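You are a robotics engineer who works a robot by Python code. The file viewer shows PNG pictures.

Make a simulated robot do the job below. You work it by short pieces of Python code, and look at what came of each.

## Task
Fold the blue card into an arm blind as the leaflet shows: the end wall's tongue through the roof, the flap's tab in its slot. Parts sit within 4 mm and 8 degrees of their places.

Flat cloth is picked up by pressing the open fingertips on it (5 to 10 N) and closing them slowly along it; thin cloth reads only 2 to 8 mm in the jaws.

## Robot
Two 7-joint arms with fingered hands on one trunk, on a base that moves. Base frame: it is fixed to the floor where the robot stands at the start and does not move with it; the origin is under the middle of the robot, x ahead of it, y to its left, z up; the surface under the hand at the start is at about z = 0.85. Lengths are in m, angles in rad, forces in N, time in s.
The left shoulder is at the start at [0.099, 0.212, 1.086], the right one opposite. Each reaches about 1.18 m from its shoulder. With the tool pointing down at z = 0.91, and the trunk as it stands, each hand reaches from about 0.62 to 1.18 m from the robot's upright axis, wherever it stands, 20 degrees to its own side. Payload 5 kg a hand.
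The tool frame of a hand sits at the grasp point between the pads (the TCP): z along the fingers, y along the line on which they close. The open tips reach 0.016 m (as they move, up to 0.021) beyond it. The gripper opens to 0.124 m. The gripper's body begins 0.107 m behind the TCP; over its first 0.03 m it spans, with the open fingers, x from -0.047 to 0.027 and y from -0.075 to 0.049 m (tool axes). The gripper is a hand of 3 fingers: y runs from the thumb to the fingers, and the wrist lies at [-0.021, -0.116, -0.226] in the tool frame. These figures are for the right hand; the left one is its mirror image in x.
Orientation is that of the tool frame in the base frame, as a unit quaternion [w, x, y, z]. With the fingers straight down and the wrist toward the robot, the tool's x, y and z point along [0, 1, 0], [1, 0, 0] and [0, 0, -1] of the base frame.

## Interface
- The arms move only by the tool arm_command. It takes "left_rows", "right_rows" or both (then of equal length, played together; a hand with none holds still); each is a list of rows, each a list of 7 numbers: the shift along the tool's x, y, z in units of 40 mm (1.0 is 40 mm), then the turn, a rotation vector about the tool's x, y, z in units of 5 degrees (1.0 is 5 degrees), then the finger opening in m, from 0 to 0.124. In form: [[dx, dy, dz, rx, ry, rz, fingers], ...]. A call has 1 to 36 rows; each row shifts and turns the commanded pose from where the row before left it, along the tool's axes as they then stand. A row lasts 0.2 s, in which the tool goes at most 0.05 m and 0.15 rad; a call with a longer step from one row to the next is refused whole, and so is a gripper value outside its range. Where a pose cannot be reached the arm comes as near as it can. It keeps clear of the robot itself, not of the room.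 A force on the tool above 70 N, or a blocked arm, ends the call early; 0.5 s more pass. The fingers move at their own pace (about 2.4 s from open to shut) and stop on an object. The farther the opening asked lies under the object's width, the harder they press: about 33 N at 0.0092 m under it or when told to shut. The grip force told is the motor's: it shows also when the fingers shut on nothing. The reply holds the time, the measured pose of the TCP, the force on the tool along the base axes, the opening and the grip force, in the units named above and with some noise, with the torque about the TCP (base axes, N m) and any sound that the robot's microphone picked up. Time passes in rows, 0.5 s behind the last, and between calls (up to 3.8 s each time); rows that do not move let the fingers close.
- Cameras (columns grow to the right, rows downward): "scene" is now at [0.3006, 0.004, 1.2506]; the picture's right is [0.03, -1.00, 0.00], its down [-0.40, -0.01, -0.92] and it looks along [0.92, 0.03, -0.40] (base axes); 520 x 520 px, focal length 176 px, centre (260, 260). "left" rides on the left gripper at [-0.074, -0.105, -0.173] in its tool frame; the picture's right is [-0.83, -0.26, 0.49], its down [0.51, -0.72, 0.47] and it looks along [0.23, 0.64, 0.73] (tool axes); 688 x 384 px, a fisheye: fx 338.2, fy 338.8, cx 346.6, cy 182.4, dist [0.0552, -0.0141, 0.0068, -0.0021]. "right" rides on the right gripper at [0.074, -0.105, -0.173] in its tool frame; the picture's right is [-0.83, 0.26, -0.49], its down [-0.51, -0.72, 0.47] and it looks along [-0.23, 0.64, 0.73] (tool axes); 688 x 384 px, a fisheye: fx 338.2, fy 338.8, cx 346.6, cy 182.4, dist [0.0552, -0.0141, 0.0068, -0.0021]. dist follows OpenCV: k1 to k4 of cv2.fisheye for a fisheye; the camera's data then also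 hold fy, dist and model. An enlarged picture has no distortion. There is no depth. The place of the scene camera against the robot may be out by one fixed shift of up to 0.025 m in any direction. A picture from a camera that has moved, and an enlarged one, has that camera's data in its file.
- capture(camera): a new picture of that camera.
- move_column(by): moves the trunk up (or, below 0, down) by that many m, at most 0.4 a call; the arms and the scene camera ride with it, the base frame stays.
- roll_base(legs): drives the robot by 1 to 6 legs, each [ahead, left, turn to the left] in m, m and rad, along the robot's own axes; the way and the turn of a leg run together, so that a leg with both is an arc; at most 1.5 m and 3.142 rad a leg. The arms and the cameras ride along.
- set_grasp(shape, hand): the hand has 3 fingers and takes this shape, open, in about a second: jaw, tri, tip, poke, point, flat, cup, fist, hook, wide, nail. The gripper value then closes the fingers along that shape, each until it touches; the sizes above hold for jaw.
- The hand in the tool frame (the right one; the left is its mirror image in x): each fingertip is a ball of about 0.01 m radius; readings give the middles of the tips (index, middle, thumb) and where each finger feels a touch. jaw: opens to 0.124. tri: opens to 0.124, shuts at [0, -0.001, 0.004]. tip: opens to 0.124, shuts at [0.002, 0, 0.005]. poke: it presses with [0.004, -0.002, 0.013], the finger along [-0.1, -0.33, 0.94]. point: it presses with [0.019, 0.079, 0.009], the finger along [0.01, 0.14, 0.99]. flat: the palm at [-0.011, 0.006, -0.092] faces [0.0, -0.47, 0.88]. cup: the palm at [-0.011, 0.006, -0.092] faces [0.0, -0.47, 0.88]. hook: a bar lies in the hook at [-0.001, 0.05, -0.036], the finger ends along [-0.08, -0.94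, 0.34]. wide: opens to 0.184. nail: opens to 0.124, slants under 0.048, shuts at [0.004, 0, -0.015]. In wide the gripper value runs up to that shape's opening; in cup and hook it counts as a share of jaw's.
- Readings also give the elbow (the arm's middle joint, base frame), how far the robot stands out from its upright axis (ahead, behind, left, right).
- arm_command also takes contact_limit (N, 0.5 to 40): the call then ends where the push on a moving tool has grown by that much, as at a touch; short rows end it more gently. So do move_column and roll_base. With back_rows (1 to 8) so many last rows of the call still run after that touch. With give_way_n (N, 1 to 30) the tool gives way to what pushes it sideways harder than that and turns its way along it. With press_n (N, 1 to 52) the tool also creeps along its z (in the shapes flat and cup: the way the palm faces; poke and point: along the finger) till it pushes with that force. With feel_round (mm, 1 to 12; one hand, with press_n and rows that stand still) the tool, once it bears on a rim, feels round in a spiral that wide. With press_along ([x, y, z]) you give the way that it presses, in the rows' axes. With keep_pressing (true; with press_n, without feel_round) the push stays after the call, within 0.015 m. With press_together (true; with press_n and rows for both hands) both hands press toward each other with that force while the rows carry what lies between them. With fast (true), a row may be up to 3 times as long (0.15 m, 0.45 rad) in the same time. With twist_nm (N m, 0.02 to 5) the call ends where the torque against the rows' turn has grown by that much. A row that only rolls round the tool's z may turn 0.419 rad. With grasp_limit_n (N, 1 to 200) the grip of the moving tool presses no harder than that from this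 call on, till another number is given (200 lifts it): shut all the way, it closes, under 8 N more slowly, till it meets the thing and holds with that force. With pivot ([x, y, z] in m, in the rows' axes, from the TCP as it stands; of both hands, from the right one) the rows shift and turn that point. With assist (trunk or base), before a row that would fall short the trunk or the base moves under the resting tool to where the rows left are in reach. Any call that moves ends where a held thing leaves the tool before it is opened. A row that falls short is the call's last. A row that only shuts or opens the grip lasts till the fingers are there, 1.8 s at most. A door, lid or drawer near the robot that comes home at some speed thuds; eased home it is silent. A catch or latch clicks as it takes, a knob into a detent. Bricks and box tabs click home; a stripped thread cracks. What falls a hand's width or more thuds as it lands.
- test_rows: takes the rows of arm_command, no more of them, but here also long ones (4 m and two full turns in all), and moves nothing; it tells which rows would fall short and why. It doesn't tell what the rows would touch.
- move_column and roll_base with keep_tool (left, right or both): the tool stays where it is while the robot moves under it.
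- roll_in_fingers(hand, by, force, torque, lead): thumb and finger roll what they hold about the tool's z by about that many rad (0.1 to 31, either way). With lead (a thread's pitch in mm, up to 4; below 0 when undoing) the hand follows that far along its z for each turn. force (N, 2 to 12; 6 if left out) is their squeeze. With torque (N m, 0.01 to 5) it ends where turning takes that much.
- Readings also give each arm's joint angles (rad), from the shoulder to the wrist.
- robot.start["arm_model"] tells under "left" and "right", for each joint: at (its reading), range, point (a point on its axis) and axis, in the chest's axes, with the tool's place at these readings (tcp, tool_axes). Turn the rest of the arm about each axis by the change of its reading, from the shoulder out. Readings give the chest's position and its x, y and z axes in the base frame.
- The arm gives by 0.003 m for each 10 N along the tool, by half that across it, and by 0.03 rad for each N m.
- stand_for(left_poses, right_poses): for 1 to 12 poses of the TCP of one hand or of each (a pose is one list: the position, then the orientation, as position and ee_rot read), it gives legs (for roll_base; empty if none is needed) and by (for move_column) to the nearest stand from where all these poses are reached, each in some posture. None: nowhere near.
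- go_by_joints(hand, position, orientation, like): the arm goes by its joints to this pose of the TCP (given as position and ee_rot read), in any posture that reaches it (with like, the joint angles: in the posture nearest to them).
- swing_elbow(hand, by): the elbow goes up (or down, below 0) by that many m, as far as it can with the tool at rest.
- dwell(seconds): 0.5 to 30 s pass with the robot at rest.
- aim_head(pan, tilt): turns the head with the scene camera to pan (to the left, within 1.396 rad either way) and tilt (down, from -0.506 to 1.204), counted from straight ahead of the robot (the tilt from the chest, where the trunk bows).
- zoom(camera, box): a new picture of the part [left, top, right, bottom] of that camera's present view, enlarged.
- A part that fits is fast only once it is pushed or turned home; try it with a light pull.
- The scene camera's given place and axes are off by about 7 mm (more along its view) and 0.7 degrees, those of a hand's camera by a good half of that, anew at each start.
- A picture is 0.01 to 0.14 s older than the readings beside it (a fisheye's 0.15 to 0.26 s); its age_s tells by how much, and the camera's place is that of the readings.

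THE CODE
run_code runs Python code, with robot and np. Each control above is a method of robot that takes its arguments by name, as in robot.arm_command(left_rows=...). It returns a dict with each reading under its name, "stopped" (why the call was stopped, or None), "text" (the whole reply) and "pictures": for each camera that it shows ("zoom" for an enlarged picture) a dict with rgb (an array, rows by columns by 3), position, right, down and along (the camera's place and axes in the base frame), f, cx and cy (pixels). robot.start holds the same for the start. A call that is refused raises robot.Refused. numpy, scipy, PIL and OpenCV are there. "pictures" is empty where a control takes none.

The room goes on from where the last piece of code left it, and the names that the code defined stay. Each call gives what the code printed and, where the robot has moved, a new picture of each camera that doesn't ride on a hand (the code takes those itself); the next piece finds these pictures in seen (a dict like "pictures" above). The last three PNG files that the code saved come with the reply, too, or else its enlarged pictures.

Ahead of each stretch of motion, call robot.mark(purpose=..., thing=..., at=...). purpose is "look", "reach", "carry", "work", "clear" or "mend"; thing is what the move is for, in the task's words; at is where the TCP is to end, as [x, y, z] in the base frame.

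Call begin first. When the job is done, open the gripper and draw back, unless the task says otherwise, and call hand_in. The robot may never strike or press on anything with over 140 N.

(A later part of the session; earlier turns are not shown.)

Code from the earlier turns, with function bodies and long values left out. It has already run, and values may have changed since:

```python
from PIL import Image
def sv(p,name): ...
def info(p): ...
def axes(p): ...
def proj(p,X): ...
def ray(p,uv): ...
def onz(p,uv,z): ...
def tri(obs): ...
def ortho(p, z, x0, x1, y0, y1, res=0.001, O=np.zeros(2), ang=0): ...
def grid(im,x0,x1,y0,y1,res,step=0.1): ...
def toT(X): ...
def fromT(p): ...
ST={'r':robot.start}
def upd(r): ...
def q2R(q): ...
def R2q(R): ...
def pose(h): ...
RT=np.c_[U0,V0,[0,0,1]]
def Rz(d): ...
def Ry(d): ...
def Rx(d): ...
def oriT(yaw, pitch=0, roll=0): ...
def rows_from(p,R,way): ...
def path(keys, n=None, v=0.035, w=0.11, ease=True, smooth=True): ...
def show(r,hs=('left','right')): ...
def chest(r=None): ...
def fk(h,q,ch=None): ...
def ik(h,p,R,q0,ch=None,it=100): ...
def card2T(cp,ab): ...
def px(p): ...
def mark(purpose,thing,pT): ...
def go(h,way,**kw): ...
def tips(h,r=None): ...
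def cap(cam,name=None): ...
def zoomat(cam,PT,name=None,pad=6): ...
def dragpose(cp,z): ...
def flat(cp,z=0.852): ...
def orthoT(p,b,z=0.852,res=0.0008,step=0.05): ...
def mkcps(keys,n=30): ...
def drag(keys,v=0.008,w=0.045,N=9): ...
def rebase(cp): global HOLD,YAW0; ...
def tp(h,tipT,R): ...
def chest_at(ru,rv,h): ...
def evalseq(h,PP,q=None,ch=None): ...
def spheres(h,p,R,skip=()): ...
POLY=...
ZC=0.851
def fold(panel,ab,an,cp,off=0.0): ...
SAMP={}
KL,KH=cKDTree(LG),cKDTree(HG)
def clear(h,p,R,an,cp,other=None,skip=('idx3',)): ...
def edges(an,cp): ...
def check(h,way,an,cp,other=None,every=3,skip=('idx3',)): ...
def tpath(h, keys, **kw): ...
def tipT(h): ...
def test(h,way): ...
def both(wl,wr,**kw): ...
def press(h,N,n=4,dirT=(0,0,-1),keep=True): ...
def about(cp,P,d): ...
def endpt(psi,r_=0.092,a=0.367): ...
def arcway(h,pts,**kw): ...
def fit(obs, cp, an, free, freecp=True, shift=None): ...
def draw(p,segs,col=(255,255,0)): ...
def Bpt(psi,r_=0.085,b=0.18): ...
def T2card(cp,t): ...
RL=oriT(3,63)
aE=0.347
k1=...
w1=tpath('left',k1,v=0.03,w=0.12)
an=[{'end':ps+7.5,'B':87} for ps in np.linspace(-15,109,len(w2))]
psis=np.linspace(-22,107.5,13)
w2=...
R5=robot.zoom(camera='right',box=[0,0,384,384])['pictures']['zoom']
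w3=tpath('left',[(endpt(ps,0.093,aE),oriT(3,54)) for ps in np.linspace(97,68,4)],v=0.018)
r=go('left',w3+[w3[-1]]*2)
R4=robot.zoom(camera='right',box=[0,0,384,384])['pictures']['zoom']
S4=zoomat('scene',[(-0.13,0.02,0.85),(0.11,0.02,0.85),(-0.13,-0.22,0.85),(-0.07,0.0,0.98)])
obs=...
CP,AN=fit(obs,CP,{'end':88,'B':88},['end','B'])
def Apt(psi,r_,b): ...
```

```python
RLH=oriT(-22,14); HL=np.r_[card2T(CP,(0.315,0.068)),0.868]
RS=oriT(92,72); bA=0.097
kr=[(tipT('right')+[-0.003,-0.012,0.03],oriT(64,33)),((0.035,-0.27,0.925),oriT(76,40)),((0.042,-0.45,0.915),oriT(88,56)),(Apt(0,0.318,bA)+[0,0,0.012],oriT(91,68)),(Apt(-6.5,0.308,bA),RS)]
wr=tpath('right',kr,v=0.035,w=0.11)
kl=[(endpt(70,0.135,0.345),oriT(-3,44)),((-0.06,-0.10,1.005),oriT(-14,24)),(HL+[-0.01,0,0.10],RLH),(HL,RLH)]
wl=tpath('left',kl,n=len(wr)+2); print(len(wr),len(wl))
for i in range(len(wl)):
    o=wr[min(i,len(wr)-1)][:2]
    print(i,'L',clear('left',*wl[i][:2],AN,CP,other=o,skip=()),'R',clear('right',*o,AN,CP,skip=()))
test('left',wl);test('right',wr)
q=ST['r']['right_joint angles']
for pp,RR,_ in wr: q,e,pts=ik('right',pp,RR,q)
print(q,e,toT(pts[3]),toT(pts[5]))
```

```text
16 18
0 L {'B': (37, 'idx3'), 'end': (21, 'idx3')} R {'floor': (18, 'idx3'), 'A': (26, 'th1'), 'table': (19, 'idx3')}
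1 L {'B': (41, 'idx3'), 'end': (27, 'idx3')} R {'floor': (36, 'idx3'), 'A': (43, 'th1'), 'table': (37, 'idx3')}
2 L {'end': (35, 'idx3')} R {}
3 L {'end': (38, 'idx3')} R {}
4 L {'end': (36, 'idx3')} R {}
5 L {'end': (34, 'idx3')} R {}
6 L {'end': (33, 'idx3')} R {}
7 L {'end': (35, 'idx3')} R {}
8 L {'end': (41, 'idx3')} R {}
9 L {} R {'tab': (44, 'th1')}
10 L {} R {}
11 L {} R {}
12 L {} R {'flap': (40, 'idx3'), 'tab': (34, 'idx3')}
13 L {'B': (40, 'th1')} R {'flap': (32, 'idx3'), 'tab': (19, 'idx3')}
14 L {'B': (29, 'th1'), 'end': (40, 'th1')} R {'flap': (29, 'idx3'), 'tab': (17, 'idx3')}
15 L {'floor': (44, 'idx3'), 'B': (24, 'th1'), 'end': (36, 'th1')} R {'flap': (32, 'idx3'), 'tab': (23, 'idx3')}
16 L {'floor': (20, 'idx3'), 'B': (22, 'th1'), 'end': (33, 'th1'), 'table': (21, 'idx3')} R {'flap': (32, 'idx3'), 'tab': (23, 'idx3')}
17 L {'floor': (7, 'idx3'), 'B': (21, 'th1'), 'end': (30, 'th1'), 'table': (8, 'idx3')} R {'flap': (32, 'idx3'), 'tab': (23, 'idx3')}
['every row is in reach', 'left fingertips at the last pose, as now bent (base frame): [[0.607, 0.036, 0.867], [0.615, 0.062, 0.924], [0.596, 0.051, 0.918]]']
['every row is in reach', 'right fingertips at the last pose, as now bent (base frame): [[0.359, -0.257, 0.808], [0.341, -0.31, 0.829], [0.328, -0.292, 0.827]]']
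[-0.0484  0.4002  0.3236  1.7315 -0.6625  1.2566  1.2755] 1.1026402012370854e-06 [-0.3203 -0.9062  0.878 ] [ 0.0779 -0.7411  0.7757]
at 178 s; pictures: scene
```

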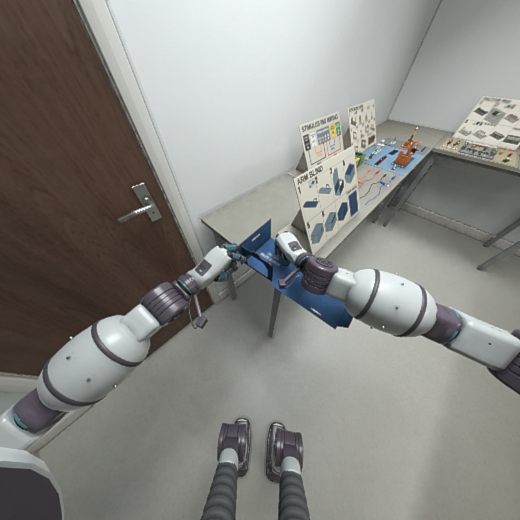

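```python
mark('reach','side wall with the roof',kr[-1][0])
r=both(wl,wr)
r=press('left',2.5,n=6); print(toT(tips('left'))[0],r['left_fingertips'][0])
S4=zoomat('scene',[(-0.13,0.02,0.85),(0.13,0.02,0.85),(-0.1,-0.52,0.8),(0.15,-0.52,0.85),(-0.07,0.0,0.98)]); sv(S4,'z2.png')
pr3=cap('right'); Image.fromarray(draw(pr3,edges(AN,CP))).save('r.png')
pl3=cap('left'); Image.fromarray(draw(pl3,edges(AN,CP))).save('l.png')
```

```text
t 183.2 stopped: None
left T [ 0.0365 -0.1042  0.8707] F_T [ 0.0753  0.0658 -0.4   ] gap 0.0 elbowT [-0.5376  0.0846  1.0364] q [1.201, 0.733, -1.066, 1.885, 1.115, -0.784, -0.099]
right T [ 0.049  -0.4926  0.8134] F_T [-0.5549  0.1792 -0.4   ] gap 0.0001 elbowT [-0.3152 -0.9128  0.8794] q [-0.052, 0.417, 0.307, 1.73, -0.642, 1.244, 1.262]
  | left joints allow a turn about the tool's z of: [3.142, -1.92]
  | right joints allow a turn about the tool's z of: [4.363, -6.283]
  | stops so far: 1
t 184.7 stopped: None
left T [ 0.0371 -0.1046  0.8651] F_T [0.3108 0.4043 0.3   ] gap 0.0 elbowT [-0.5397  0.0847  1.0346] q [1.196, 0.731, -1.07, 1.878, 1.112, -0.777, -0.105]
  | left_mean force: [-0.15, 0.04, -0.15]
  | left_touch: [[-0.0079, 0.0043, 0.0152], -, -]
  | right_mean force: [-0.04, 0.01, 0.03]
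  | left joints allow a turn about the tool's z of: [3.142, -1.92]
  | stops so far: 1
[ 0.0375 -0.1097  0.8614] [-0.0046, 0.0013, 0.0042]
at 185 s; pictures: scene, z2.png, r.png, l.png
```

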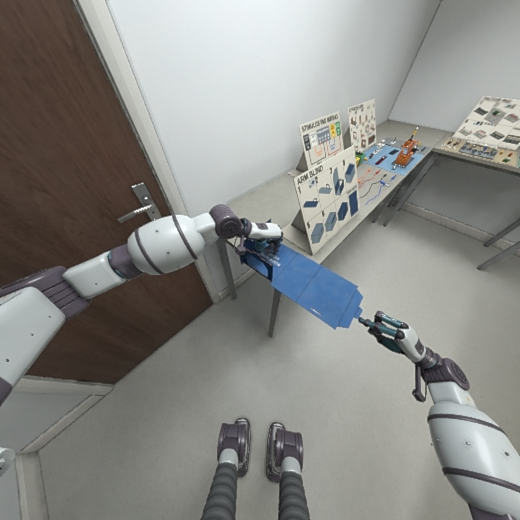

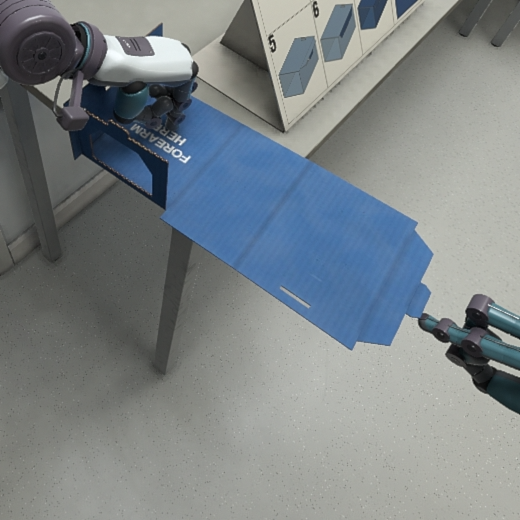

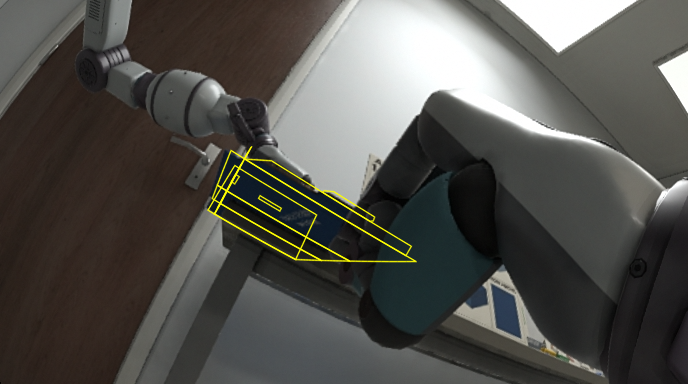

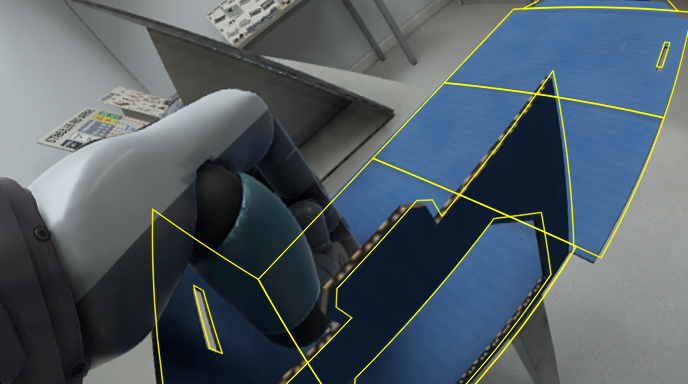

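```python
ks=[(Apt(-4.5,0.28,bA),RS),(Apt(6,0.225,bA),RS),(Apt(26,0.158,bA),oriT(93,70)),(Apt(54,0.108,bA),oriT(94,66)),(Apt(70,0.094,bA),oriT(95,63)),(Apt(82,0.092,bA),oriT(95,62))]
w=tpath('right',ks,v=0.017); print(len(w))
for i in range(0,len(w),2):
    for a in np.arange(0,100,2.):
        c=clear('right',*w[i][:2],{**AN,'A':a},CP,skip=())
        if all(c.get(k,(9,))[0]>=0 for k in('A','roof','flap','tab')) and a>=np.degrees(np.arctan2(toT(w[i][0])[2]-ZC,-0.184-toT(w[i][0])[1])): break
    print(i,a,c,clear('left',*pose('left'),{**AN,'A':a,'roof':5},CP).get('roof'))
test('right',w)
```

```text
21
0 0.0 {'flap': (27, 'idx3'), 'tab': (19, 'idx3')} None
2 4.0 {'roof': (31, 'idx3'), 'flap': (13, 'idx2'), 'tab': (5, 'idx2')} None
4 14.0 {'roof': (34, 'idx2'), 'flap': (10, 'mid1'), 'tab': (5, 'mid1')} None
6 20.0 {'roof': (17, 'mid1'), 'flap': (6, 'mid1'), 'tab': (6, 'mid1')} None
8 26.0 {'roof': (4, 'mid1'), 'flap': (4, 'mid1'), 'tab': (7, 'mid1')} None
10 34.0 {'roof': (7, 'mid1'), 'flap': (11, 'mid1'), 'tab': (19, 'mid1')} None
12 40.0 {'A': (43, 'idx3'), 'roof': (1, 'mid1'), 'flap': (13, 'mid1'), 'tab': (19, 'palm')} None
14 50.0 {'A': (23, 'idx3'), 'roof': (4, 'mid1'), 'flap': (29, 'mid1'), 'tab': (37, 'palm')} None
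16 60.0 {'A': (3, 'idx3'), 'roof': (0, 'idx3'), 'flap': (41, 'palm')} None
18 78.0 {'A': (1, 'idx3'), 'roof': (3, 'idx3')} None
20 92.0 {'A': (3, 'idx3'), 'roof': (5, 'idx3')} (41, 'idx1')
['every row is in reach', 'right fingertips at the last pose, as now bent (base frame): [[0.537, -0.015, 0.943], [0.518, -0.069, 0.967], [0.504, -0.053, 0.964]]']
at 185 s; pictures: scene
```

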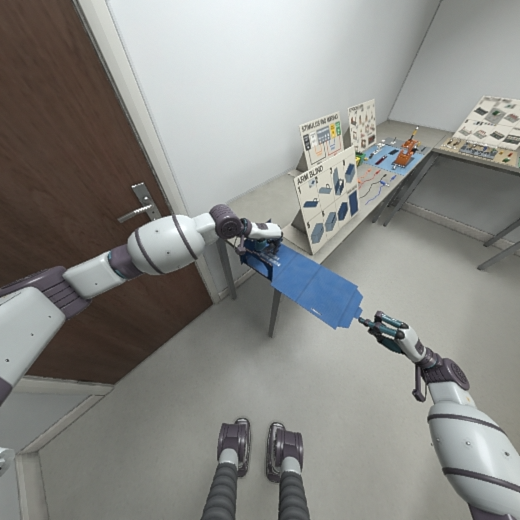

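```python
ks=[(Apt(-4.5,0.279,bA),RS),(Apt(5,0.266,bA),RS),(Apt(18,0.235,bA),RS),(Apt(35,0.165,bA),oriT(93,70)),(Apt(56,0.108,bA),oriT(94,66))]
w=tpath('right',ks,v=0.018); print(len(w))
mark('work','side wall with the roof',Apt(82,0.092,bA))
r=go('right',w); print(RT.T@r['left_force'],toT(tips('left'))[0],r['left_fingertips'][0])
S4=zoomat('scene',[(-0.13,0.02,0.85),(0.13,0.02,0.85),(-0.1,-0.35,0.85),(0.15,-0.35,1.1),(-0.1,-0.3,1.13),(-0.07,0.0,0.98)]); sv(S4,'z2.png')
pl3=cap('left'); Image.fromarray(draw(pl3,edges({**AN,'A':62},CP))).save('l.png')
```

```text
19
t 189.0 stopped: None
right T [ 0.0261 -0.2469  0.9425] F_T [ 0.1221 -0.2917 -0.8   ] gap 0.0001 elbowT [-0.1903 -0.8532  0.8668] q [0.26, 0.518, -0.11, 2.035, -0.974, 0.641, 1.623]
  | left_touch: [[-0.0063, 0.0035, 0.0143], -, -]
  | right_touch: [[0.0076, 0.008, 0.0151], -, -]
  | right joints allow a turn about the tool's z of: [3.316, -4.014]
  | stops so far: 1
[-0.902   1.3365  0.7   ] [ 0.0361 -0.1104  0.8618] [-0.0046, 0.0013, 0.0042]
at 189 s; pictures: scene, z2.png, l.png
```

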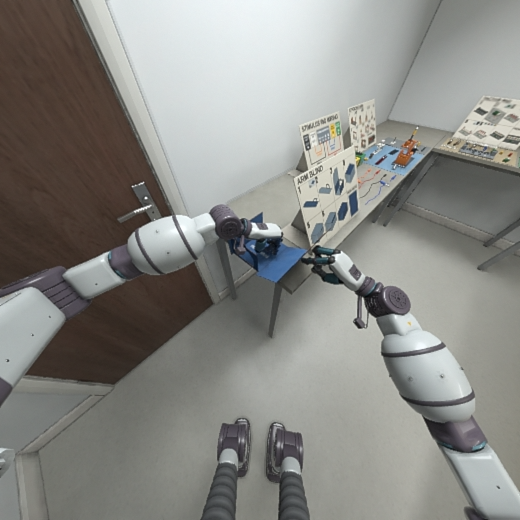

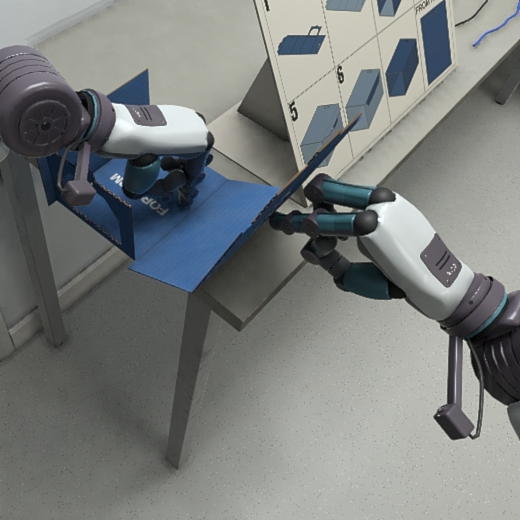

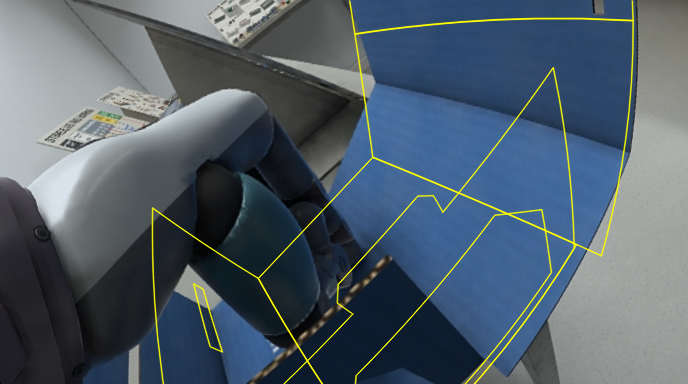

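```python
print(ST['r']['text'])
L6=robot.zoom(camera='left',box=[250,0,688,384])['pictures']['zoom']; sv(L6,'z1.png')
R6=robot.zoom(camera='right',box=[0,0,420,384])['pictures']['zoom']; sv(R6,'z0.png')
S4=zoomat('scene',[(-0.11,0.05,0.85),(0.13,0.05,0.85),(-0.1,-0.25,0.85),(0.13,-0.3,1.05),(-0.08,-0.3,1.05),(-0.07,0.05,0.98)]); sv(S4,'z2.png')
```

```text
time_s: 189.0
left_position: [0.6098, 0.0413, 0.8655]
left_ee_rot: [0.12, 0.965, 0.231, 0.026]
left_force: [0.2, 1.6, 0.7]
left_still pressing with: 2.5
left_wrist_torque: [-0.03, 0.0, 0.03]
left_finger_gap: 0.0
left_gripper_force: 0.1
left_shape: poke
left_fingertips: [[-0.0046, 0.0013, 0.0042], [0.0136, -0.0047, -0.0562], [-0.0078, -0.0047, -0.05]]
left_touch: [[-0.0063, 0.0035, 0.0143], -, -]
left_joint angles: [1.194, 0.73, -1.068, 1.878, 1.11, -0.777, -0.105]
left_elbow: [0.3019, 0.5631, 1.0325]
right_position: [0.5094, -0.059, 0.9425]
right_ee_rot: [0.175, 0.267, 0.796, 0.515]
right_force: [-0.1, -0.3, -0.8]
right_wrist_torque: [0.02, 0.0, 0.03]
right_finger_gap: 0.0001
right_gripper_force: 0.0
right_shape: poke
right_fingertips: [[0.0038, 0.0025, 0.0055], [-0.0132, -0.0044, -0.0564], [0.008, -0.0045, -0.0502]]
right_touch: [[0.0076, 0.008, 0.0151], -, -]
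right_joint angles: [0.26, 0.518, -0.11, 2.035, -0.974, 0.641, 1.623]
right_elbow: [-0.0525, -0.3733, 0.8668]
right joints allow a turn about the tool's z of: [3.316, -4.014]
trunk travel left (down, up): [-0.475, 0.088]
robot x, y, heading: [-0.0657, 0.0753, -0.052]
stands out: [0.724, 0.26, 0.599, 0.532]
chest position: [-0.0246, 0.0715, 1.2928]
chest axes: [[0.9194, -0.0493, -0.3902], [0.0535, 0.9986, 0.0001], [0.3896, -0.021, 0.9207]]
head pan, tilt: [0.099, 0.899]
stops so far: 1
at 189 s; pictures: z1.png, z0.png, z2.png
```

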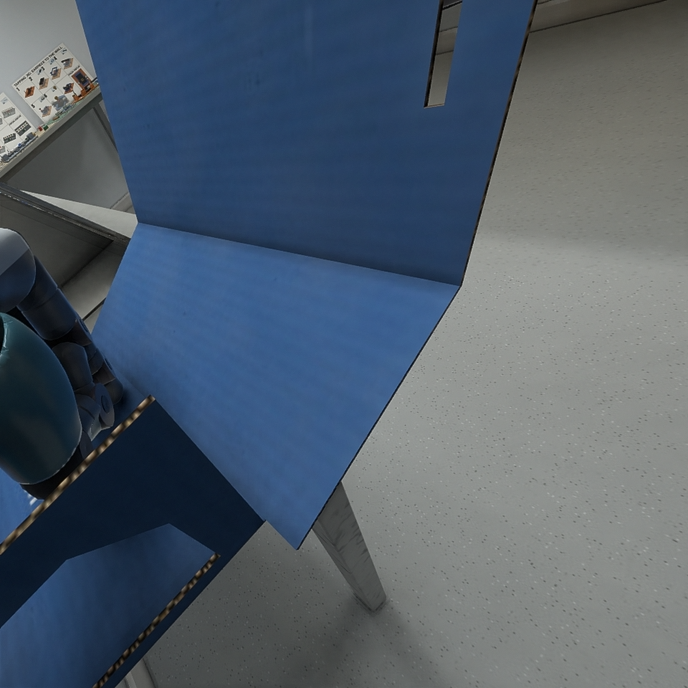

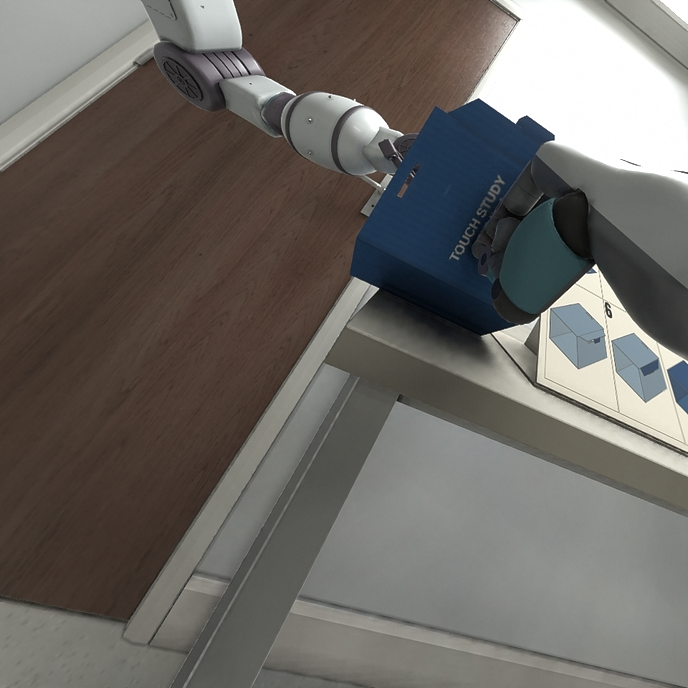

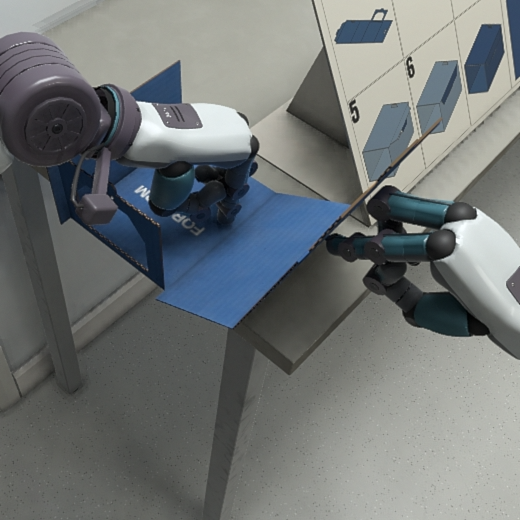

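```python
obs=[(L6,(299,548),'A',(0.245,0.193),0.0),(L6,(460,287),'A',(0.1425,0.193),0.0),(L6,(139,224),'A',(0.1425,0),0.001),(L6,(153,399),'end',(0.2475,0.281),0),(L6,(265,521),'end',(0.2475,0.179),-0.001),(L6,(219,556),'end',(0.268,0.19),0),(L6,(424,107),'roof',(0.0903,0.1763),0.001),(L6,(445,105),'roof',(0.0903,0.1805),0.001),
(R6,(436,107),'roof',(0,0.193),-0.001),(R6,(357,238),'A',(0.1425,0.193),-0.001),(R6,(351,275),'A',(0.245,0.193),-0.001),(R6,(483,334),'A',(0.245,0),-0.001),(R6,(477,99),'flap',(-0.0295,0.163),-0.001),(R6,(527,116),'tab',(-0.043,0.115),-0.001)]
CP,AN=fit(obs,CP+[0,0.06,0],{**AN,'A':25,'roof':40,'flap':0},['A','roof','end','flap'],shift=[R6])
print('holder',T2card(CP,toT(tips('left'))[0]))
Image.fromarray(draw(S4,edges(AN,CP))).save('z2.png')
print(clear('left',*pose('left'),AN,CP,skip=()),clear('right',*pose('right'),AN,CP,skip=()))
```

```text
cp [ 0.0139 -0.0524 90.3949] {'end': 86.7, 'B': 86.7, 'A': 27.3, 'roof': 45.2, 'flap': 3.8} shift [-0.0003 -0.0007  0.003 ] res mm [0.4 0.5 0.3 0.2 0.6 0.7 0.6 0.6 0.7 0.9 1.6 2.  1.5 1.2]
holder [0.2563 0.0746]
{'floor': (1, 'idx3'), 'A': (5, 'idx3'), 'end': (11, 'flange'), 'table': (1, 'idx3')} {'A': (44, 'idx3'), 'roof': (1, 'idx3'), 'flap': (29, 'mid1')}
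at 189 s; pictures: z2.png
```

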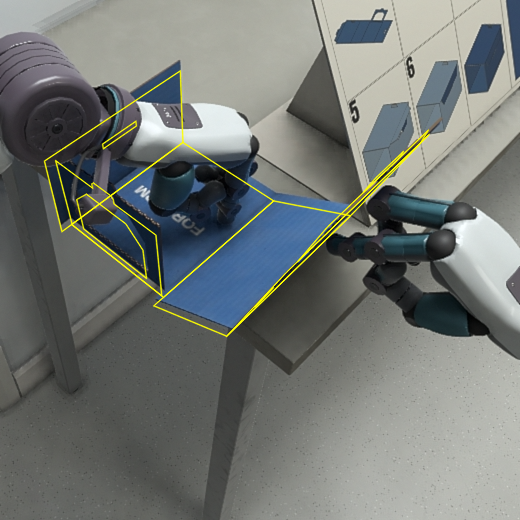

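```python
def rooftip(cp,A_,r_,d,b=0.097,off=-0.0115): return fold('roof',(0.1425-d,b),{'A':A_,'roof':r_},cp,off)[0]
def Btip(cp,B_,h,b=0.097,off=-0.0115): return fold('B',(0.384+h,b),{'B':B_},cp,off)[0]
RB2=oriT(-36,50,-40)
t0=tipT('left')
kl=[(t0+[0,0.02,0.03],oriT(-21,14)),(t0+[-0.005,0.055,0.105],oriT(-20,20,-5)),(Btip(CP,87,0.135,off=-0.005),oriT(-28,38,-24)),(Btip(CP,87,0.088,off=-0.017),RB2)]
wl=tpath('left',kl,v=0.025,w=0.11)
wr=tpath('right',[(rooftip(CP,30,36,0.028),oriT(91,70))],n=len(wl))
check('left',wl,AN,CP,other=pose('right'),every=1,skip=())
print(clear('right',*wr[-1][:2],{**AN,'A':30,'roof':36},CP,skip=()))
test('left',wl)
```

```text
0 [ 0.036 -0.105  0.871] {'floor': (9, 'idx3'), 'A': (15, 'idx3'), 'end': (20, 'flange'), 'table': (10, 'idx3')}
1 [ 0.036 -0.093  0.887] {'floor': (26, 'idx3'), 'A': (35, 'idx3'), 'end': (26, 'th1'), 'table': (27, 'idx3')}
2 [ 0.036 -0.083  0.91 ] {'end': (26, 'th1')}
3 [ 0.034 -0.074  0.935] {'end': (28, 'th1')}
4 [ 0.033 -0.065  0.957] {'end': (34, 'th1')}
5 [ 0.031 -0.052  0.969] {'end': (38, 'th1')}
6 [ 0.025 -0.027  0.976] {'B': (40, 'th1'), 'end': (43, 'th1')}
7 [0.019 0.001 0.982] {'B': (26, 'idx3'), 'end': (39, 'th1')}
8 [0.014 0.024 0.985] {'B': (23, 'idx3'), 'end': (40, 'th1')}
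9 [0.013 0.032 0.983] {'B': (23, 'idx3'), 'end': (37, 'th1')}
10 [0.013 0.036 0.969] {'B': (12, 'idx3'), 'end': (27, 'th1')}
11 [0.013 0.038 0.95 ] {'B': (7, 'idx3'), 'end': (19, 'th1')}
12 [0.013 0.039 0.938] {'B': (7, 'th2'), 'end': (18, 'th1')}
{'A': (21, 'idx3'), 'roof': (-3, 'idx3'), 'flap': (42, 'mid1'), 'table': (36, 'th1')}
['every row is in reach', 'left fingertips at the last pose, as now bent (base frame): [[0.688, 0.165, 0.935], [0.686, 0.221, 0.963], [0.672, 0.205, 0.969]]']
at 189 s; pictures: scene
```

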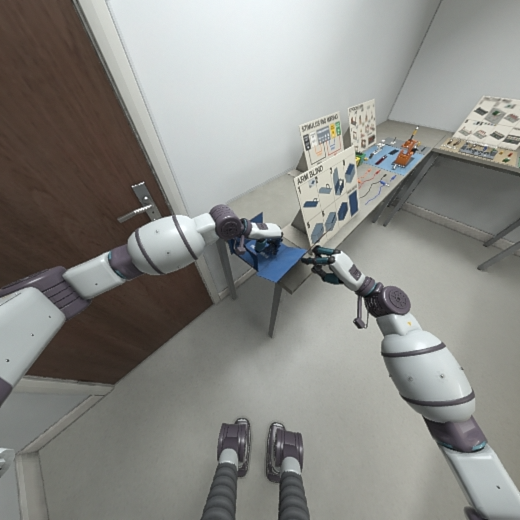

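```python
kl=[(t0+[0,0.02,0.03],oriT(-21,14)),(t0+[-0.005,0.055,0.105],oriT(-20,20,-5)),(Btip(CP,87,0.135,off=-0.016),oriT(-28,38,-24)),(Btip(CP,87,0.088,off=-0.025),RB2)]
wl=tpath('left',kl,v=0.025,w=0.11)
wr=tpath('right',[(rooftip(CP,28,36,0.028)+[0,-0.002,0],oriT(91,70))],n=len(wl))
print(clear('left',*wl[-1][:2],AN,CP))
mark('mend','side wall with the roof',kl[-1][0])
r=both(wl,wr)
L6=robot.zoom(camera='left',box=[250,0,688,384])['pictures']['zoom']; Image.fromarray(draw(L6,edges(AN,CP))).save('z1.png')
S4=zoomat('scene',[(-0.11,0.08,0.85),(0.13,0.08,0.85),(-0.1,-0.25,0.85),(0.13,-0.3,1.05),(-0.08,-0.3,1.05),(-0.07,0.05,0.98)]); sv(S4,'z2.png')
```

```text
{'B': (15, 'th2'), 'end': (25, 'th1')}
t 192.4 stopped: None
left T [0.0114 0.0524 0.9353] F_T [ 0.329  -0.3766  0.6   ] gap 0.0 elbowT [-0.6474  0.0531  0.9976] q [0.862, 0.834, -0.627, 1.719, 1.95, -0.429, -0.52]
right T [ 0.0168 -0.242   0.9197] F_T [-0.0095 -0.1411 -0.2   ] gap 0.0001 elbowT [-0.2441 -0.8264  0.8425] q [0.209, 0.391, -0.075, 1.995, -0.946, 0.688, 1.489]
  | left joints allow a turn about the tool's z of: [2.793, 0.0]
  | right joints allow a turn about the tool's z of: [3.491, -3.84]
  | stops so far: 1
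at 192 s; pictures: scene, z1.png, z2.png
```

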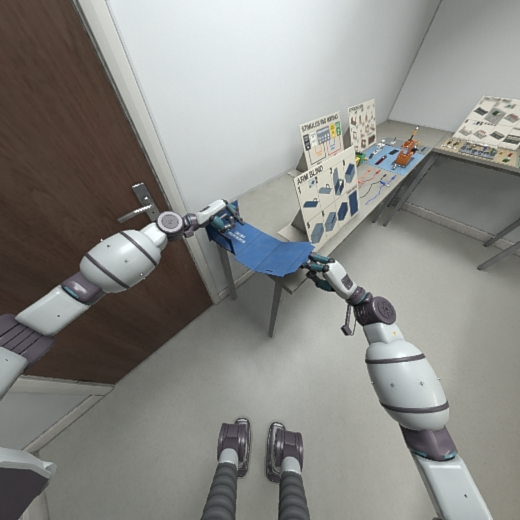

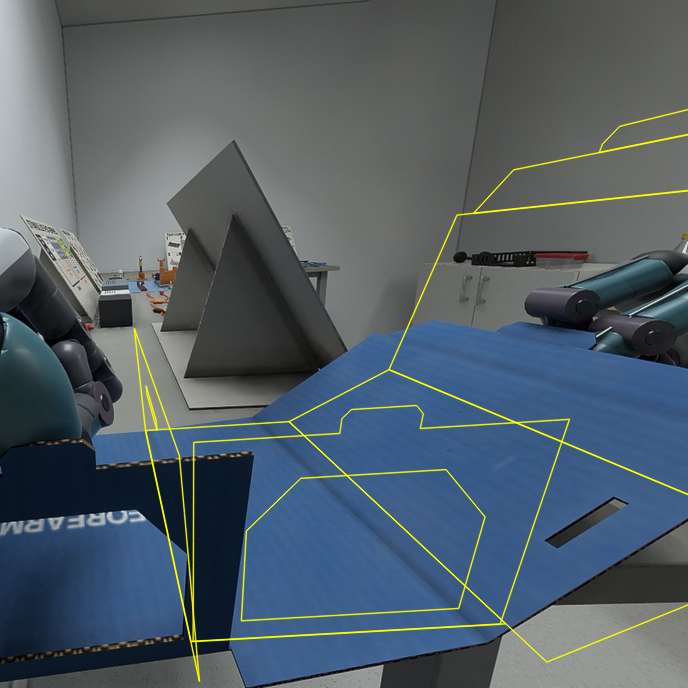

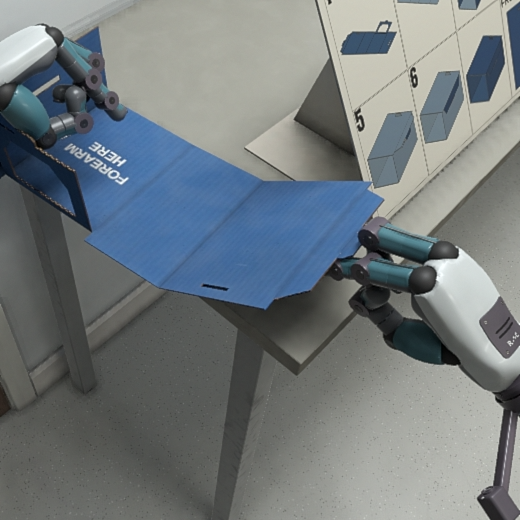

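```python
sv(L6,'z1.png')
S5=zoomat('scene',[(-0.11,0.16,0.85),(0.13,0.16,0.85),(-0.1,-0.25,0.85),(0.13,-0.25,0.95),(-0.07,0.15,0.98)]); sv(S5,'z2.png')
R6=robot.zoom(camera='right',box=[100,50,400,350])['pictures']['zoom']; sv(R6,'z0.png')
obs=[(L6,(246,687),'A',(0.245,0.193),0.001),(L6,(500,634),'A',(0.1425,0.193),0.001),(L6,(253,418),'A',(0.1425,0),0.001),(L6,(252,453),'end',(0.2475,0.281),0),(L6,(229,649),'end',(0.2475,0.179),-0.001),(L6,(182,637),'end',(0.268,0.19),0),(L6,(545,540),'roof',(0.0903,0.1763),0.001),(L6,(614,498),'roof',(0.0555,0.1763),0.001),(L6,(95,466),'end',(0.301,0.281),0),(L6,(370,335),'roof',(0,0),0.001)]
CP,AN=fit(obs,CP+[0,0.11,0],{**AN,'A':5,'roof':20},['A','roof','end'])
print(clear('left',*pose('left'),AN,CP,skip=()),clear('right',*pose('right'),AN,CP,skip=()))
print(T2card(CP,tipT('left')))
```

```text
cp [ 0.0028  0.0745 95.6865] {'end': 84.7, 'B': 86.7, 'A': 1.8, 'roof': 28.8, 'flap': 3.8} shift [0. 0. 0.] res mm [2.9 4.3 2.  1.5 1.4 1.5 1.1 1.4 1.7 3.1]
{'B': (21, 'flange'), 'end': (-9, 'th1')} {'roof': (4, 'idx3'), 'flap': (-2, 'idx2'), 'tab': (-2, 'idx2'), 'table': (36, 'th1')}
[0.2856 0.0874]
at 192 s; pictures: z1.png, z2.png, z0.png
```

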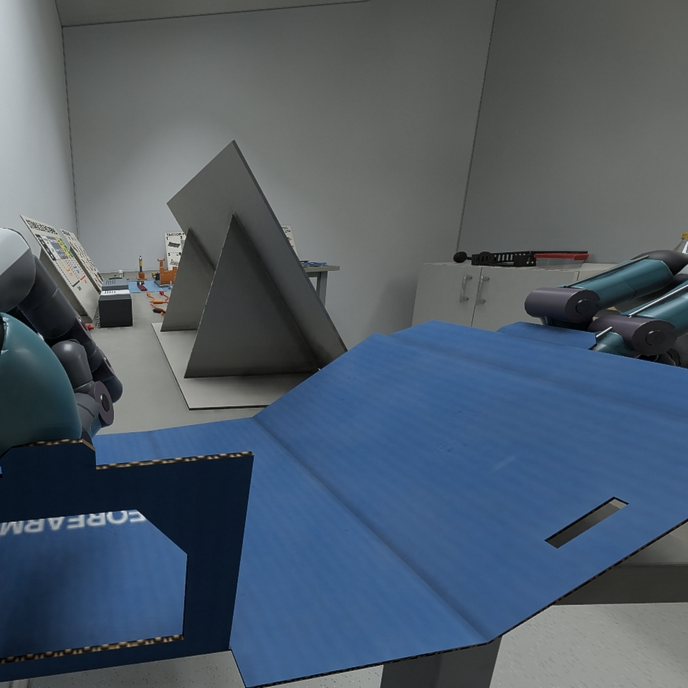

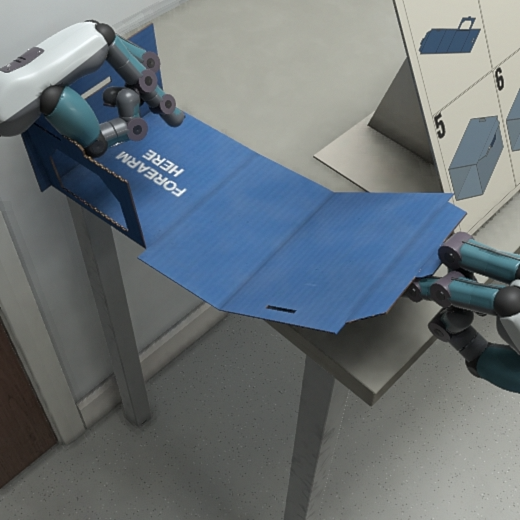

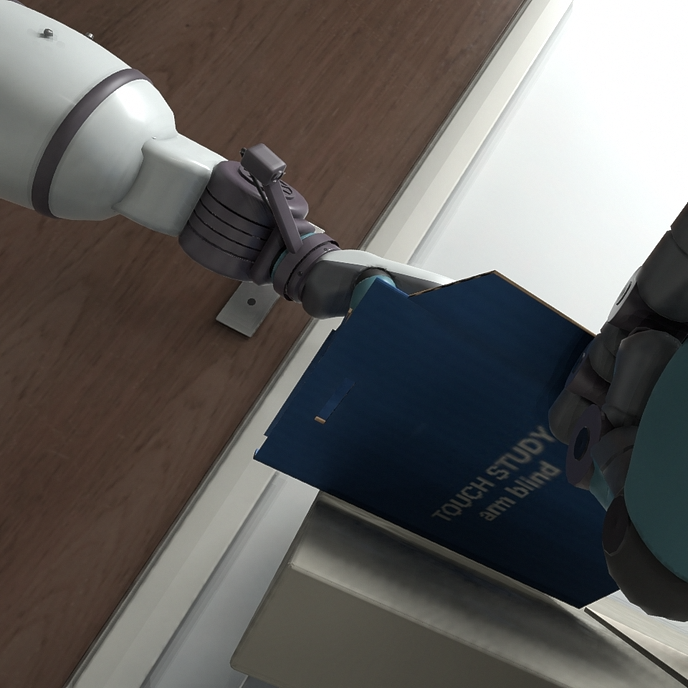

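```python
print(ST['r'].get('left_touch'),RT.T@ST['r']['left_force'])
t0=tipT('left'); RB3=oriT(-7,20,-5)
kl=[(t0+[0,0.0,0.04],oriT(-32,46,-36)),(t0+[-0.008,0.06,0.062],oriT(-17,30,-18)),(Btip(CP,87,0.135,off=-0.022),RB3),(Btip(CP,87,0.088,off=-0.024),RB3)]
wl=tpath('left',kl,v=0.022,w=0.11)
check('left',wl,AN,CP,every=1,skip=()); test('left',wl)
print(KL.query(np.concatenate([fold(k,SAMP[k],AN,CP) for k in POLY]))[0].min())
```

```text
None [ 0.329  -0.3766  0.6   ]
0 [0.015 0.047 0.948] {'B': (31, 'flange'), 'end': (-2, 'th1')}
1 [0.015 0.047 0.967] {'end': (11, 'th1')}
2 [0.014 0.048 0.98 ] {'end': (21, 'th1')}
3 [0.013 0.064 0.99 ] {'end': (32, 'th1')}
4 [0.009 0.088 0.996] {'end': (44, 'th1')}
6 [0.001 0.136 0.996] {'B': (35, 'idx3')}
7 [-0.005  0.161  0.991] {'B': (30, 'idx3'), 'wall': (40, 'wrist')}
8 [-0.007  0.172  0.985] {'B': (30, 'idx3'), 'wall': (33, 'wrist')}
9 [-0.007  0.172  0.971] {'B': (20, 'idx3'), 'wall': (33, 'wrist')}
10 [-0.007  0.172  0.95 ] {'B': (13, 'idx3'), 'end': (38, 'th1'), 'wall': (33, 'wrist')}
11 [-0.007  0.172  0.938] {'B': (11, 'th2'), 'end': (31, 'th1'), 'handle': (39, 'flange'), 'wall': (33, 'wrist')}
['every row is in reach', 'left fingertips at the last pose, as now bent (base frame): [[0.76, 0.279, 0.937], [0.754, 0.311, 0.991], [0.74, 0.293, 0.986]]']
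0.011041984551354763
at 192 s; pictures: scene
```

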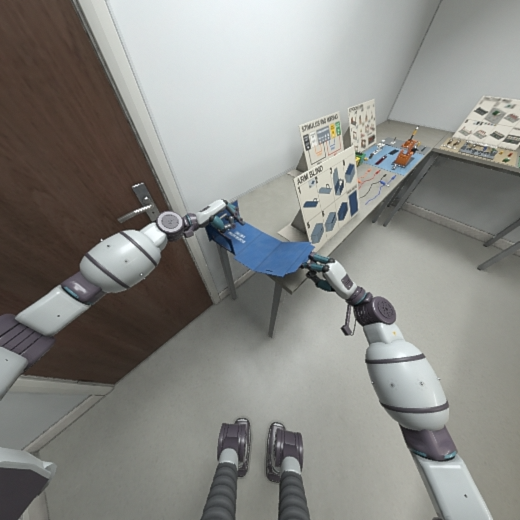

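```python
wl=tpath('left',kl[:3],v=0.022,w=0.11)
mark('mend','side wall with the slot',kl[-1][0])
r=go('left',wl)
L6=robot.zoom(camera='left',box=[250,0,688,384])['pictures']['zoom']; Image.fromarray(draw(L6,edges(AN,CP))).save('z1.png')
S5=zoomat('scene',[(-0.11,0.2,0.85),(0.13,0.2,0.85),(-0.1,-0.25,0.85),(0.13,-0.25,0.95),(-0.07,0.2,1.0)]); Image.fromarray(draw(S5,edges(AN,CP))).save('z2.png')
```

```text
t 194.8 stopped: None
left T [-0.0108  0.1773  0.9881] F_T [ 0.4138 -0.1697  0.4   ] gap 0.0 elbowT [-0.6314  0.1296  1.1263] q [1.304, 0.995, -0.918, 1.681, 1.463, -0.698, -0.23]
  | left joints allow a turn about the tool's z of: [2.793, -2.967]
  | stops so far: 1
at 195 s; pictures: scene, z1.png, z2.png
```

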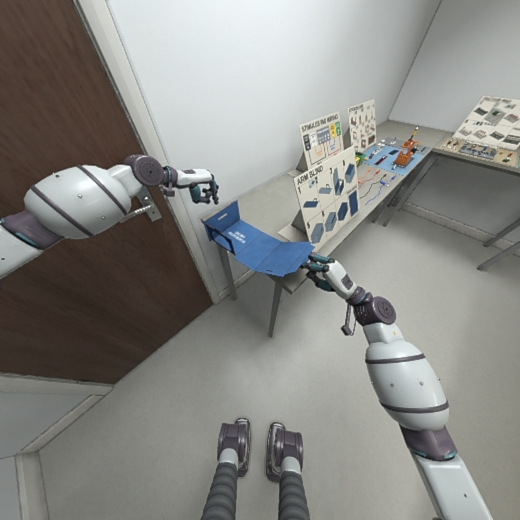

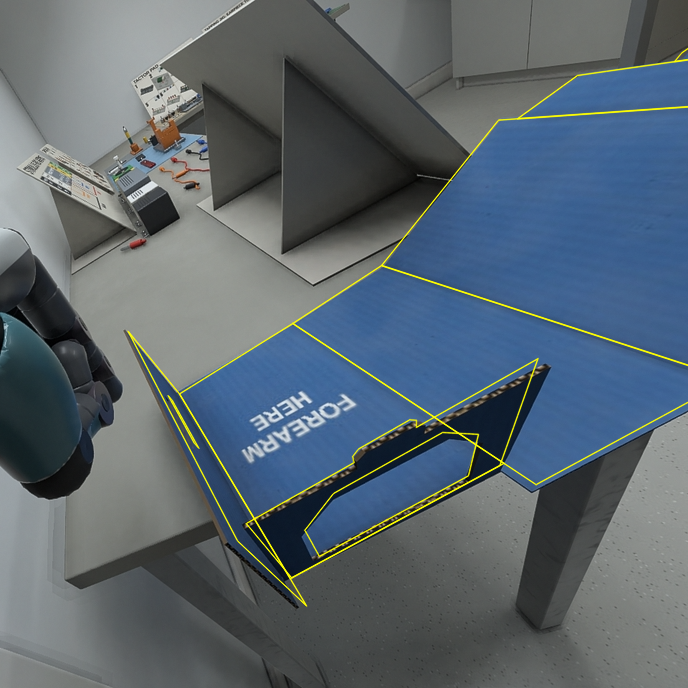

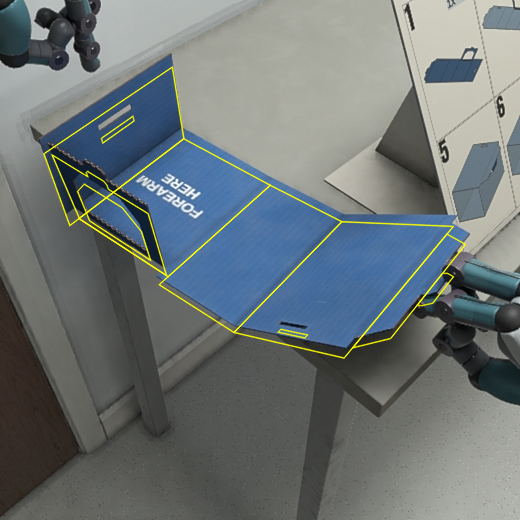

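```python
tb=Btip(CP,87,0.088,off=-0.022); print(tb)
c1=np.array([0.008,-0.055,90.])
kl=[(tb+[0,0,0.012],RB3),(tb+[0.001,-0.012,0],RB3),((0.002,0.10,0.939),oriT(-14,26,-10)),(Btip(c1,90,0.088),oriT(-24,36,-22))]
wl=tpath('left',kl,v=0.012); print(len(wl))
tr=tipT('right'); print(tr)
wr=tpath('right',[((0.009,tr[1],tr[2]),oriT(90,70))],n=8)
check('left',wl[-1:],{'end':85,'B':90},c1,skip=())
mark('work','side wall with the roof',kl[-1][0])
r=both(wl,wr); print(r.get('left_touch'),r.get('right_touch'))
L6=robot.zoom(camera='left',box=[250,0,688,384])['pictures']['zoom']; Image.fromarray(draw(L6,edges({'end':85,'B':90,'A':30,'roof':40},c1))).save('z1.png')
S5=zoomat('scene',[(-0.11,0.1,0.85),(0.13,0.1,0.85),(-0.1,-0.25,0.85),(0.13,-0.3,1.05),(-0.08,-0.3,1.05),(-0.07,0.1,1.0)]); sv(S5,'z2.png')
```

```text
[-0.0072  0.1701  0.9377]
17
[ 0.0124 -0.2378  0.9197]
0 [0.007 0.026 0.939] {'B': (1, 'th2'), 'end': (9, 'th1')}
t 198.7 stopped: None
left T [0.0048 0.035  0.9411] F_T [0.18   1.6179 0.8   ] gap 0.0 elbowT [-0.6527  0.1011  1.0655] q [1.072, 0.972, -0.911, 1.866, 1.414, -0.346, -0.105]
right T [ 0.0157 -0.2408  0.92  ] F_T [ 0.1783 -0.5081 -0.7   ] gap 0.0001 elbowT [-0.2494 -0.8267  0.8449] q [0.197, 0.384, -0.073, 2.009, -0.953, 0.668, 1.484]
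  | left_touch: [[-0.0122, 0.0009, 0.0053], -, -]
  | right_touch: [[0.0082, 0.0079, 0.0159], -, -]
  | left joints allow a turn about the tool's z of: [0.0, 0.0]
  | right joints allow a turn about the tool's z of: [3.491, -3.84]
  | stops so far: 1
[[-0.0122, 0.0009, 0.0053], None, None] [[0.0082, 0.0079, 0.0159], None, None]
at 199 s; pictures: scene, z1.png, z2.png
```

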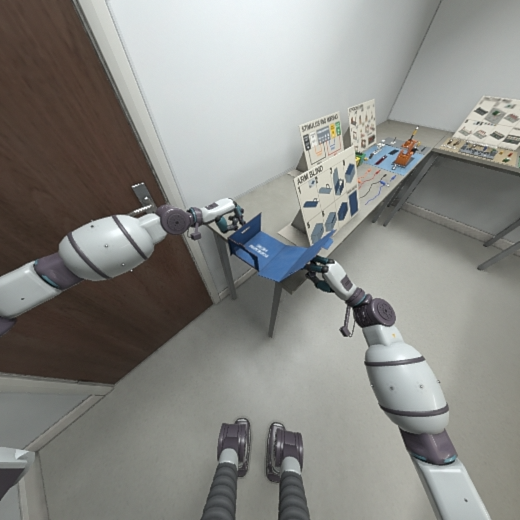

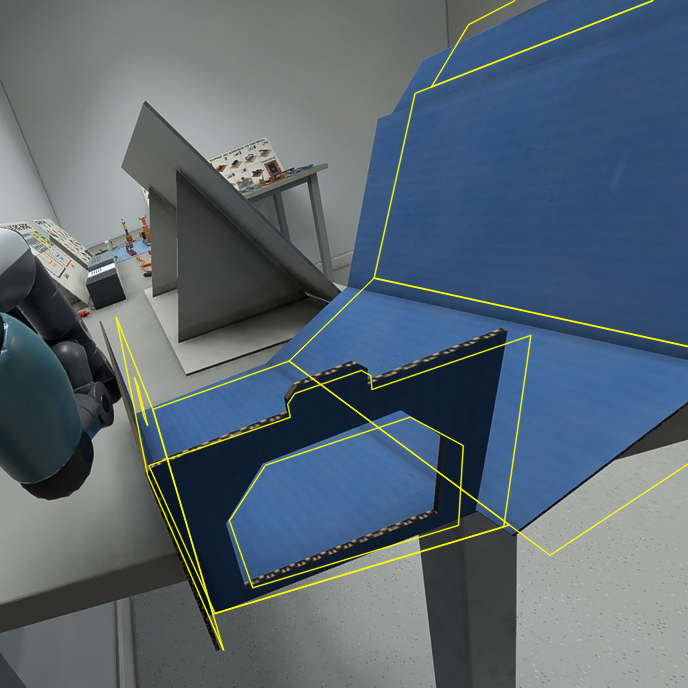

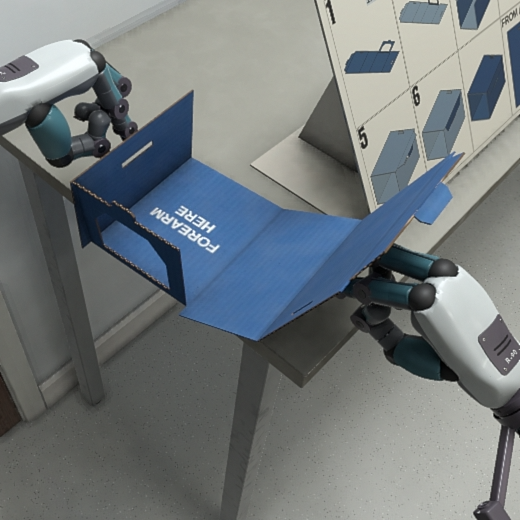

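```python
R6=robot.zoom(camera='right',box=[200,0,460,300])['pictures']['zoom']; sv(R6,'z0.png')
obs=[(L6,(513,534),'A',(0.245,0.193),0.0),(L6,(349,288),'A',(0.1425,0),0.001),(L6,(505,331),'end',(0.2475,0.281),0),(L6,(477,512),'end',(0.2475,0.179),-0.001),(L6,(436,511),'end',(0.268,0.19),0),(L6,(246,585),'end',(0.362,0.19),0),(L6,(378,119),'roof',(0,0),0.001),(L6,(101,321),'B',(0.4865,0),0),(L6,(219,651),'B',(0.384,0.193),0),(L6,(423,60),'flap',(-0.0295,0.03),0.001),(L6,(371,383),'end',(0.301,0.281),0),
(S5,(180,317),'A',(0.245,0.193),0.001),(S5,(258,339),'A',(0.1425,0.193),0.001),(S5,(192,91),'B',(0.4865,0),0.001),(S5,(192,158),'B',(0.384,0),0.001),(S5,(181,250),'end',(0.2475,0.281),0),(S5,(463,153),'flap',(-0.0295,0.03),0.001),(S5,(416,219),'tab',(-0.0295,0.119),0.001),(S5,(430,225),'tab',(-0.043,0.115),0.001),(S5,(451,196),'tab',(-0.043,0.078),0.001)]
CP,AN=fit(obs,c1,{'end':85,'B':90,'A':25,'roof':40,'flap':0,'tab':-45},['A','roof','end','B','flap','tab'],shift=[S5])
print(KL.query(np.concatenate([fold(k,SAMP[k],AN,CP) for k in POLY]))[0].min(),T2card(CP,tipT('left')),T2card(CP,tipT('right')))
```

```text
cp [ 0.0124 -0.046  94.9929] {'end': 83.4, 'B': 90.8, 'A': 25.3, 'roof': 42.7, 'flap': -12.1, 'tab': -81.7} shift [-0.0064 -0.0052  0.016 ] res mm [1.6 4.1 1.2 0.9 0.4 1.4 0.2 2.7 1.9 5.7 2.8 1.1 3.1 2.4 1.4 2.3 1.9 3.3 0.3 0.4]
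0.013953763884794862 [0.39   0.0944] [0.1247 0.1139]
at 199 s; pictures: z0.png
```

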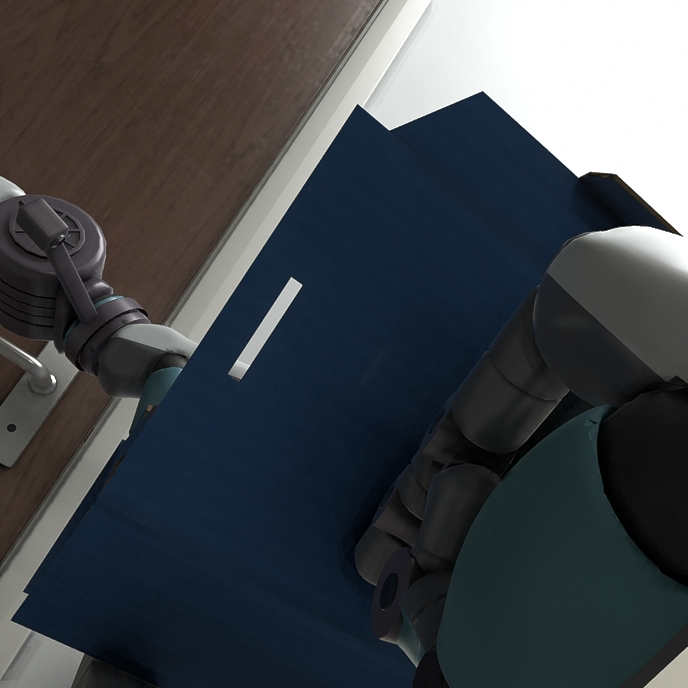

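```python
c2=np.array([0.012,-0.105,92.])
def Atip(cp,A_,h,b=0.097,off=-0.0115): return fold('A',(0.245-h,b),{'A':A_},cp,off)[0]
tl=Btip(c2,90,0.086,0.095); trr=Atip(c2,87,0.088,0.104); print(tl,trr)
n=14
RB2=oriT(-36,48,-38)
wl=tpath('left',[(tl,RB2)],n=n)
tr=tipT('right')
wr=tpath('right',[((tr[0],tr[1]+0.02,tr[2]+0.002),oriT(91,68)),(trr,oriT(92,62))],n=n)
check('left',wl[-1:],{'end':85,'B':90},c2,skip=()); check('right',wr[-1:],{'end':85,'B':90,'A':87,'roof':35},c2,skip=())
test('left',wl)
mark('work','side wall with the roof',trr)
r=both(wl+[wl[-1]]*3,wr); print(RT.T@r['left_mean force'],RT.T@r['right_mean force'],r['left_fingertips'][0],r['right_fingertips'][0])
L6=robot.zoom(camera='left',box=[250,0,688,384])['pictures']['zoom']; sv(L6,'z1.png')
S5=zoomat('scene',[(-0.11,0.02,0.85),(0.13,0.02,0.85),(-0.1,-0.22,0.85),(0.13,-0.1,1.15),(-0.08,-0.1,1.15)]); sv(S5,'z2.png')
```

```text
[ 0.0107 -0.024   0.937 ] [ 0.0075 -0.1908  0.9383]
0 [ 0.011 -0.024  0.937] {'B': (3, 'idx3'), 'end': (14, 'th1')}
0 [ 0.007 -0.191  0.938] {'A': (-2, 'idx3'), 'roof': (3, 'idx3')}
['every row is in reach', 'left fingertips at the last pose, as now bent (base frame): [[0.642, 0.118, 0.935], [0.64, 0.173, 0.964], [0.627, 0.157, 0.97]]']
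t 202.9 stopped: None
left T [ 0.0029 -0.0181  0.9383] F_T [0.4102 7.1303 5.    ] gap 0.0 elbowT [-0.6605  0.0781  1.0314] q [0.939, 0.922, -0.838, 1.878, 1.724, -0.253, -0.262]
right T [ 0.0109 -0.1966  0.9512] F_T [ 3.9007 -4.1611 28.8   ] gap 0.0001 elbowT [-0.1594 -0.8362  0.8713] q [0.346, 0.543, -0.258, 2.065, -1.127, 0.461, 1.754]
  | left_mean force: [5.37, 6.18, 4.87]
  | left_touch: [[-0.0098, 0.0011, 0.0079], -, -]
  | right_mean force: [-0.78, -3.67, 25.43]
  | right_touch: [[0.0056, 0.0112, 0.0153], -, -]
  | left joints allow a turn about the tool's z of: [0.0, 0.0]
  | right joints allow a turn about the tool's z of: [3.316, -4.014]
  | stops so far: 1
[-0.0217  8.1871  4.87  ] [ 1.8271 -3.2771 25.43  ] [-0.004, 0.0022, 0.0045] [0.0045, 0.0063, 0.0053]
at 203 s; pictures: scene, z1.png, z2.png
```

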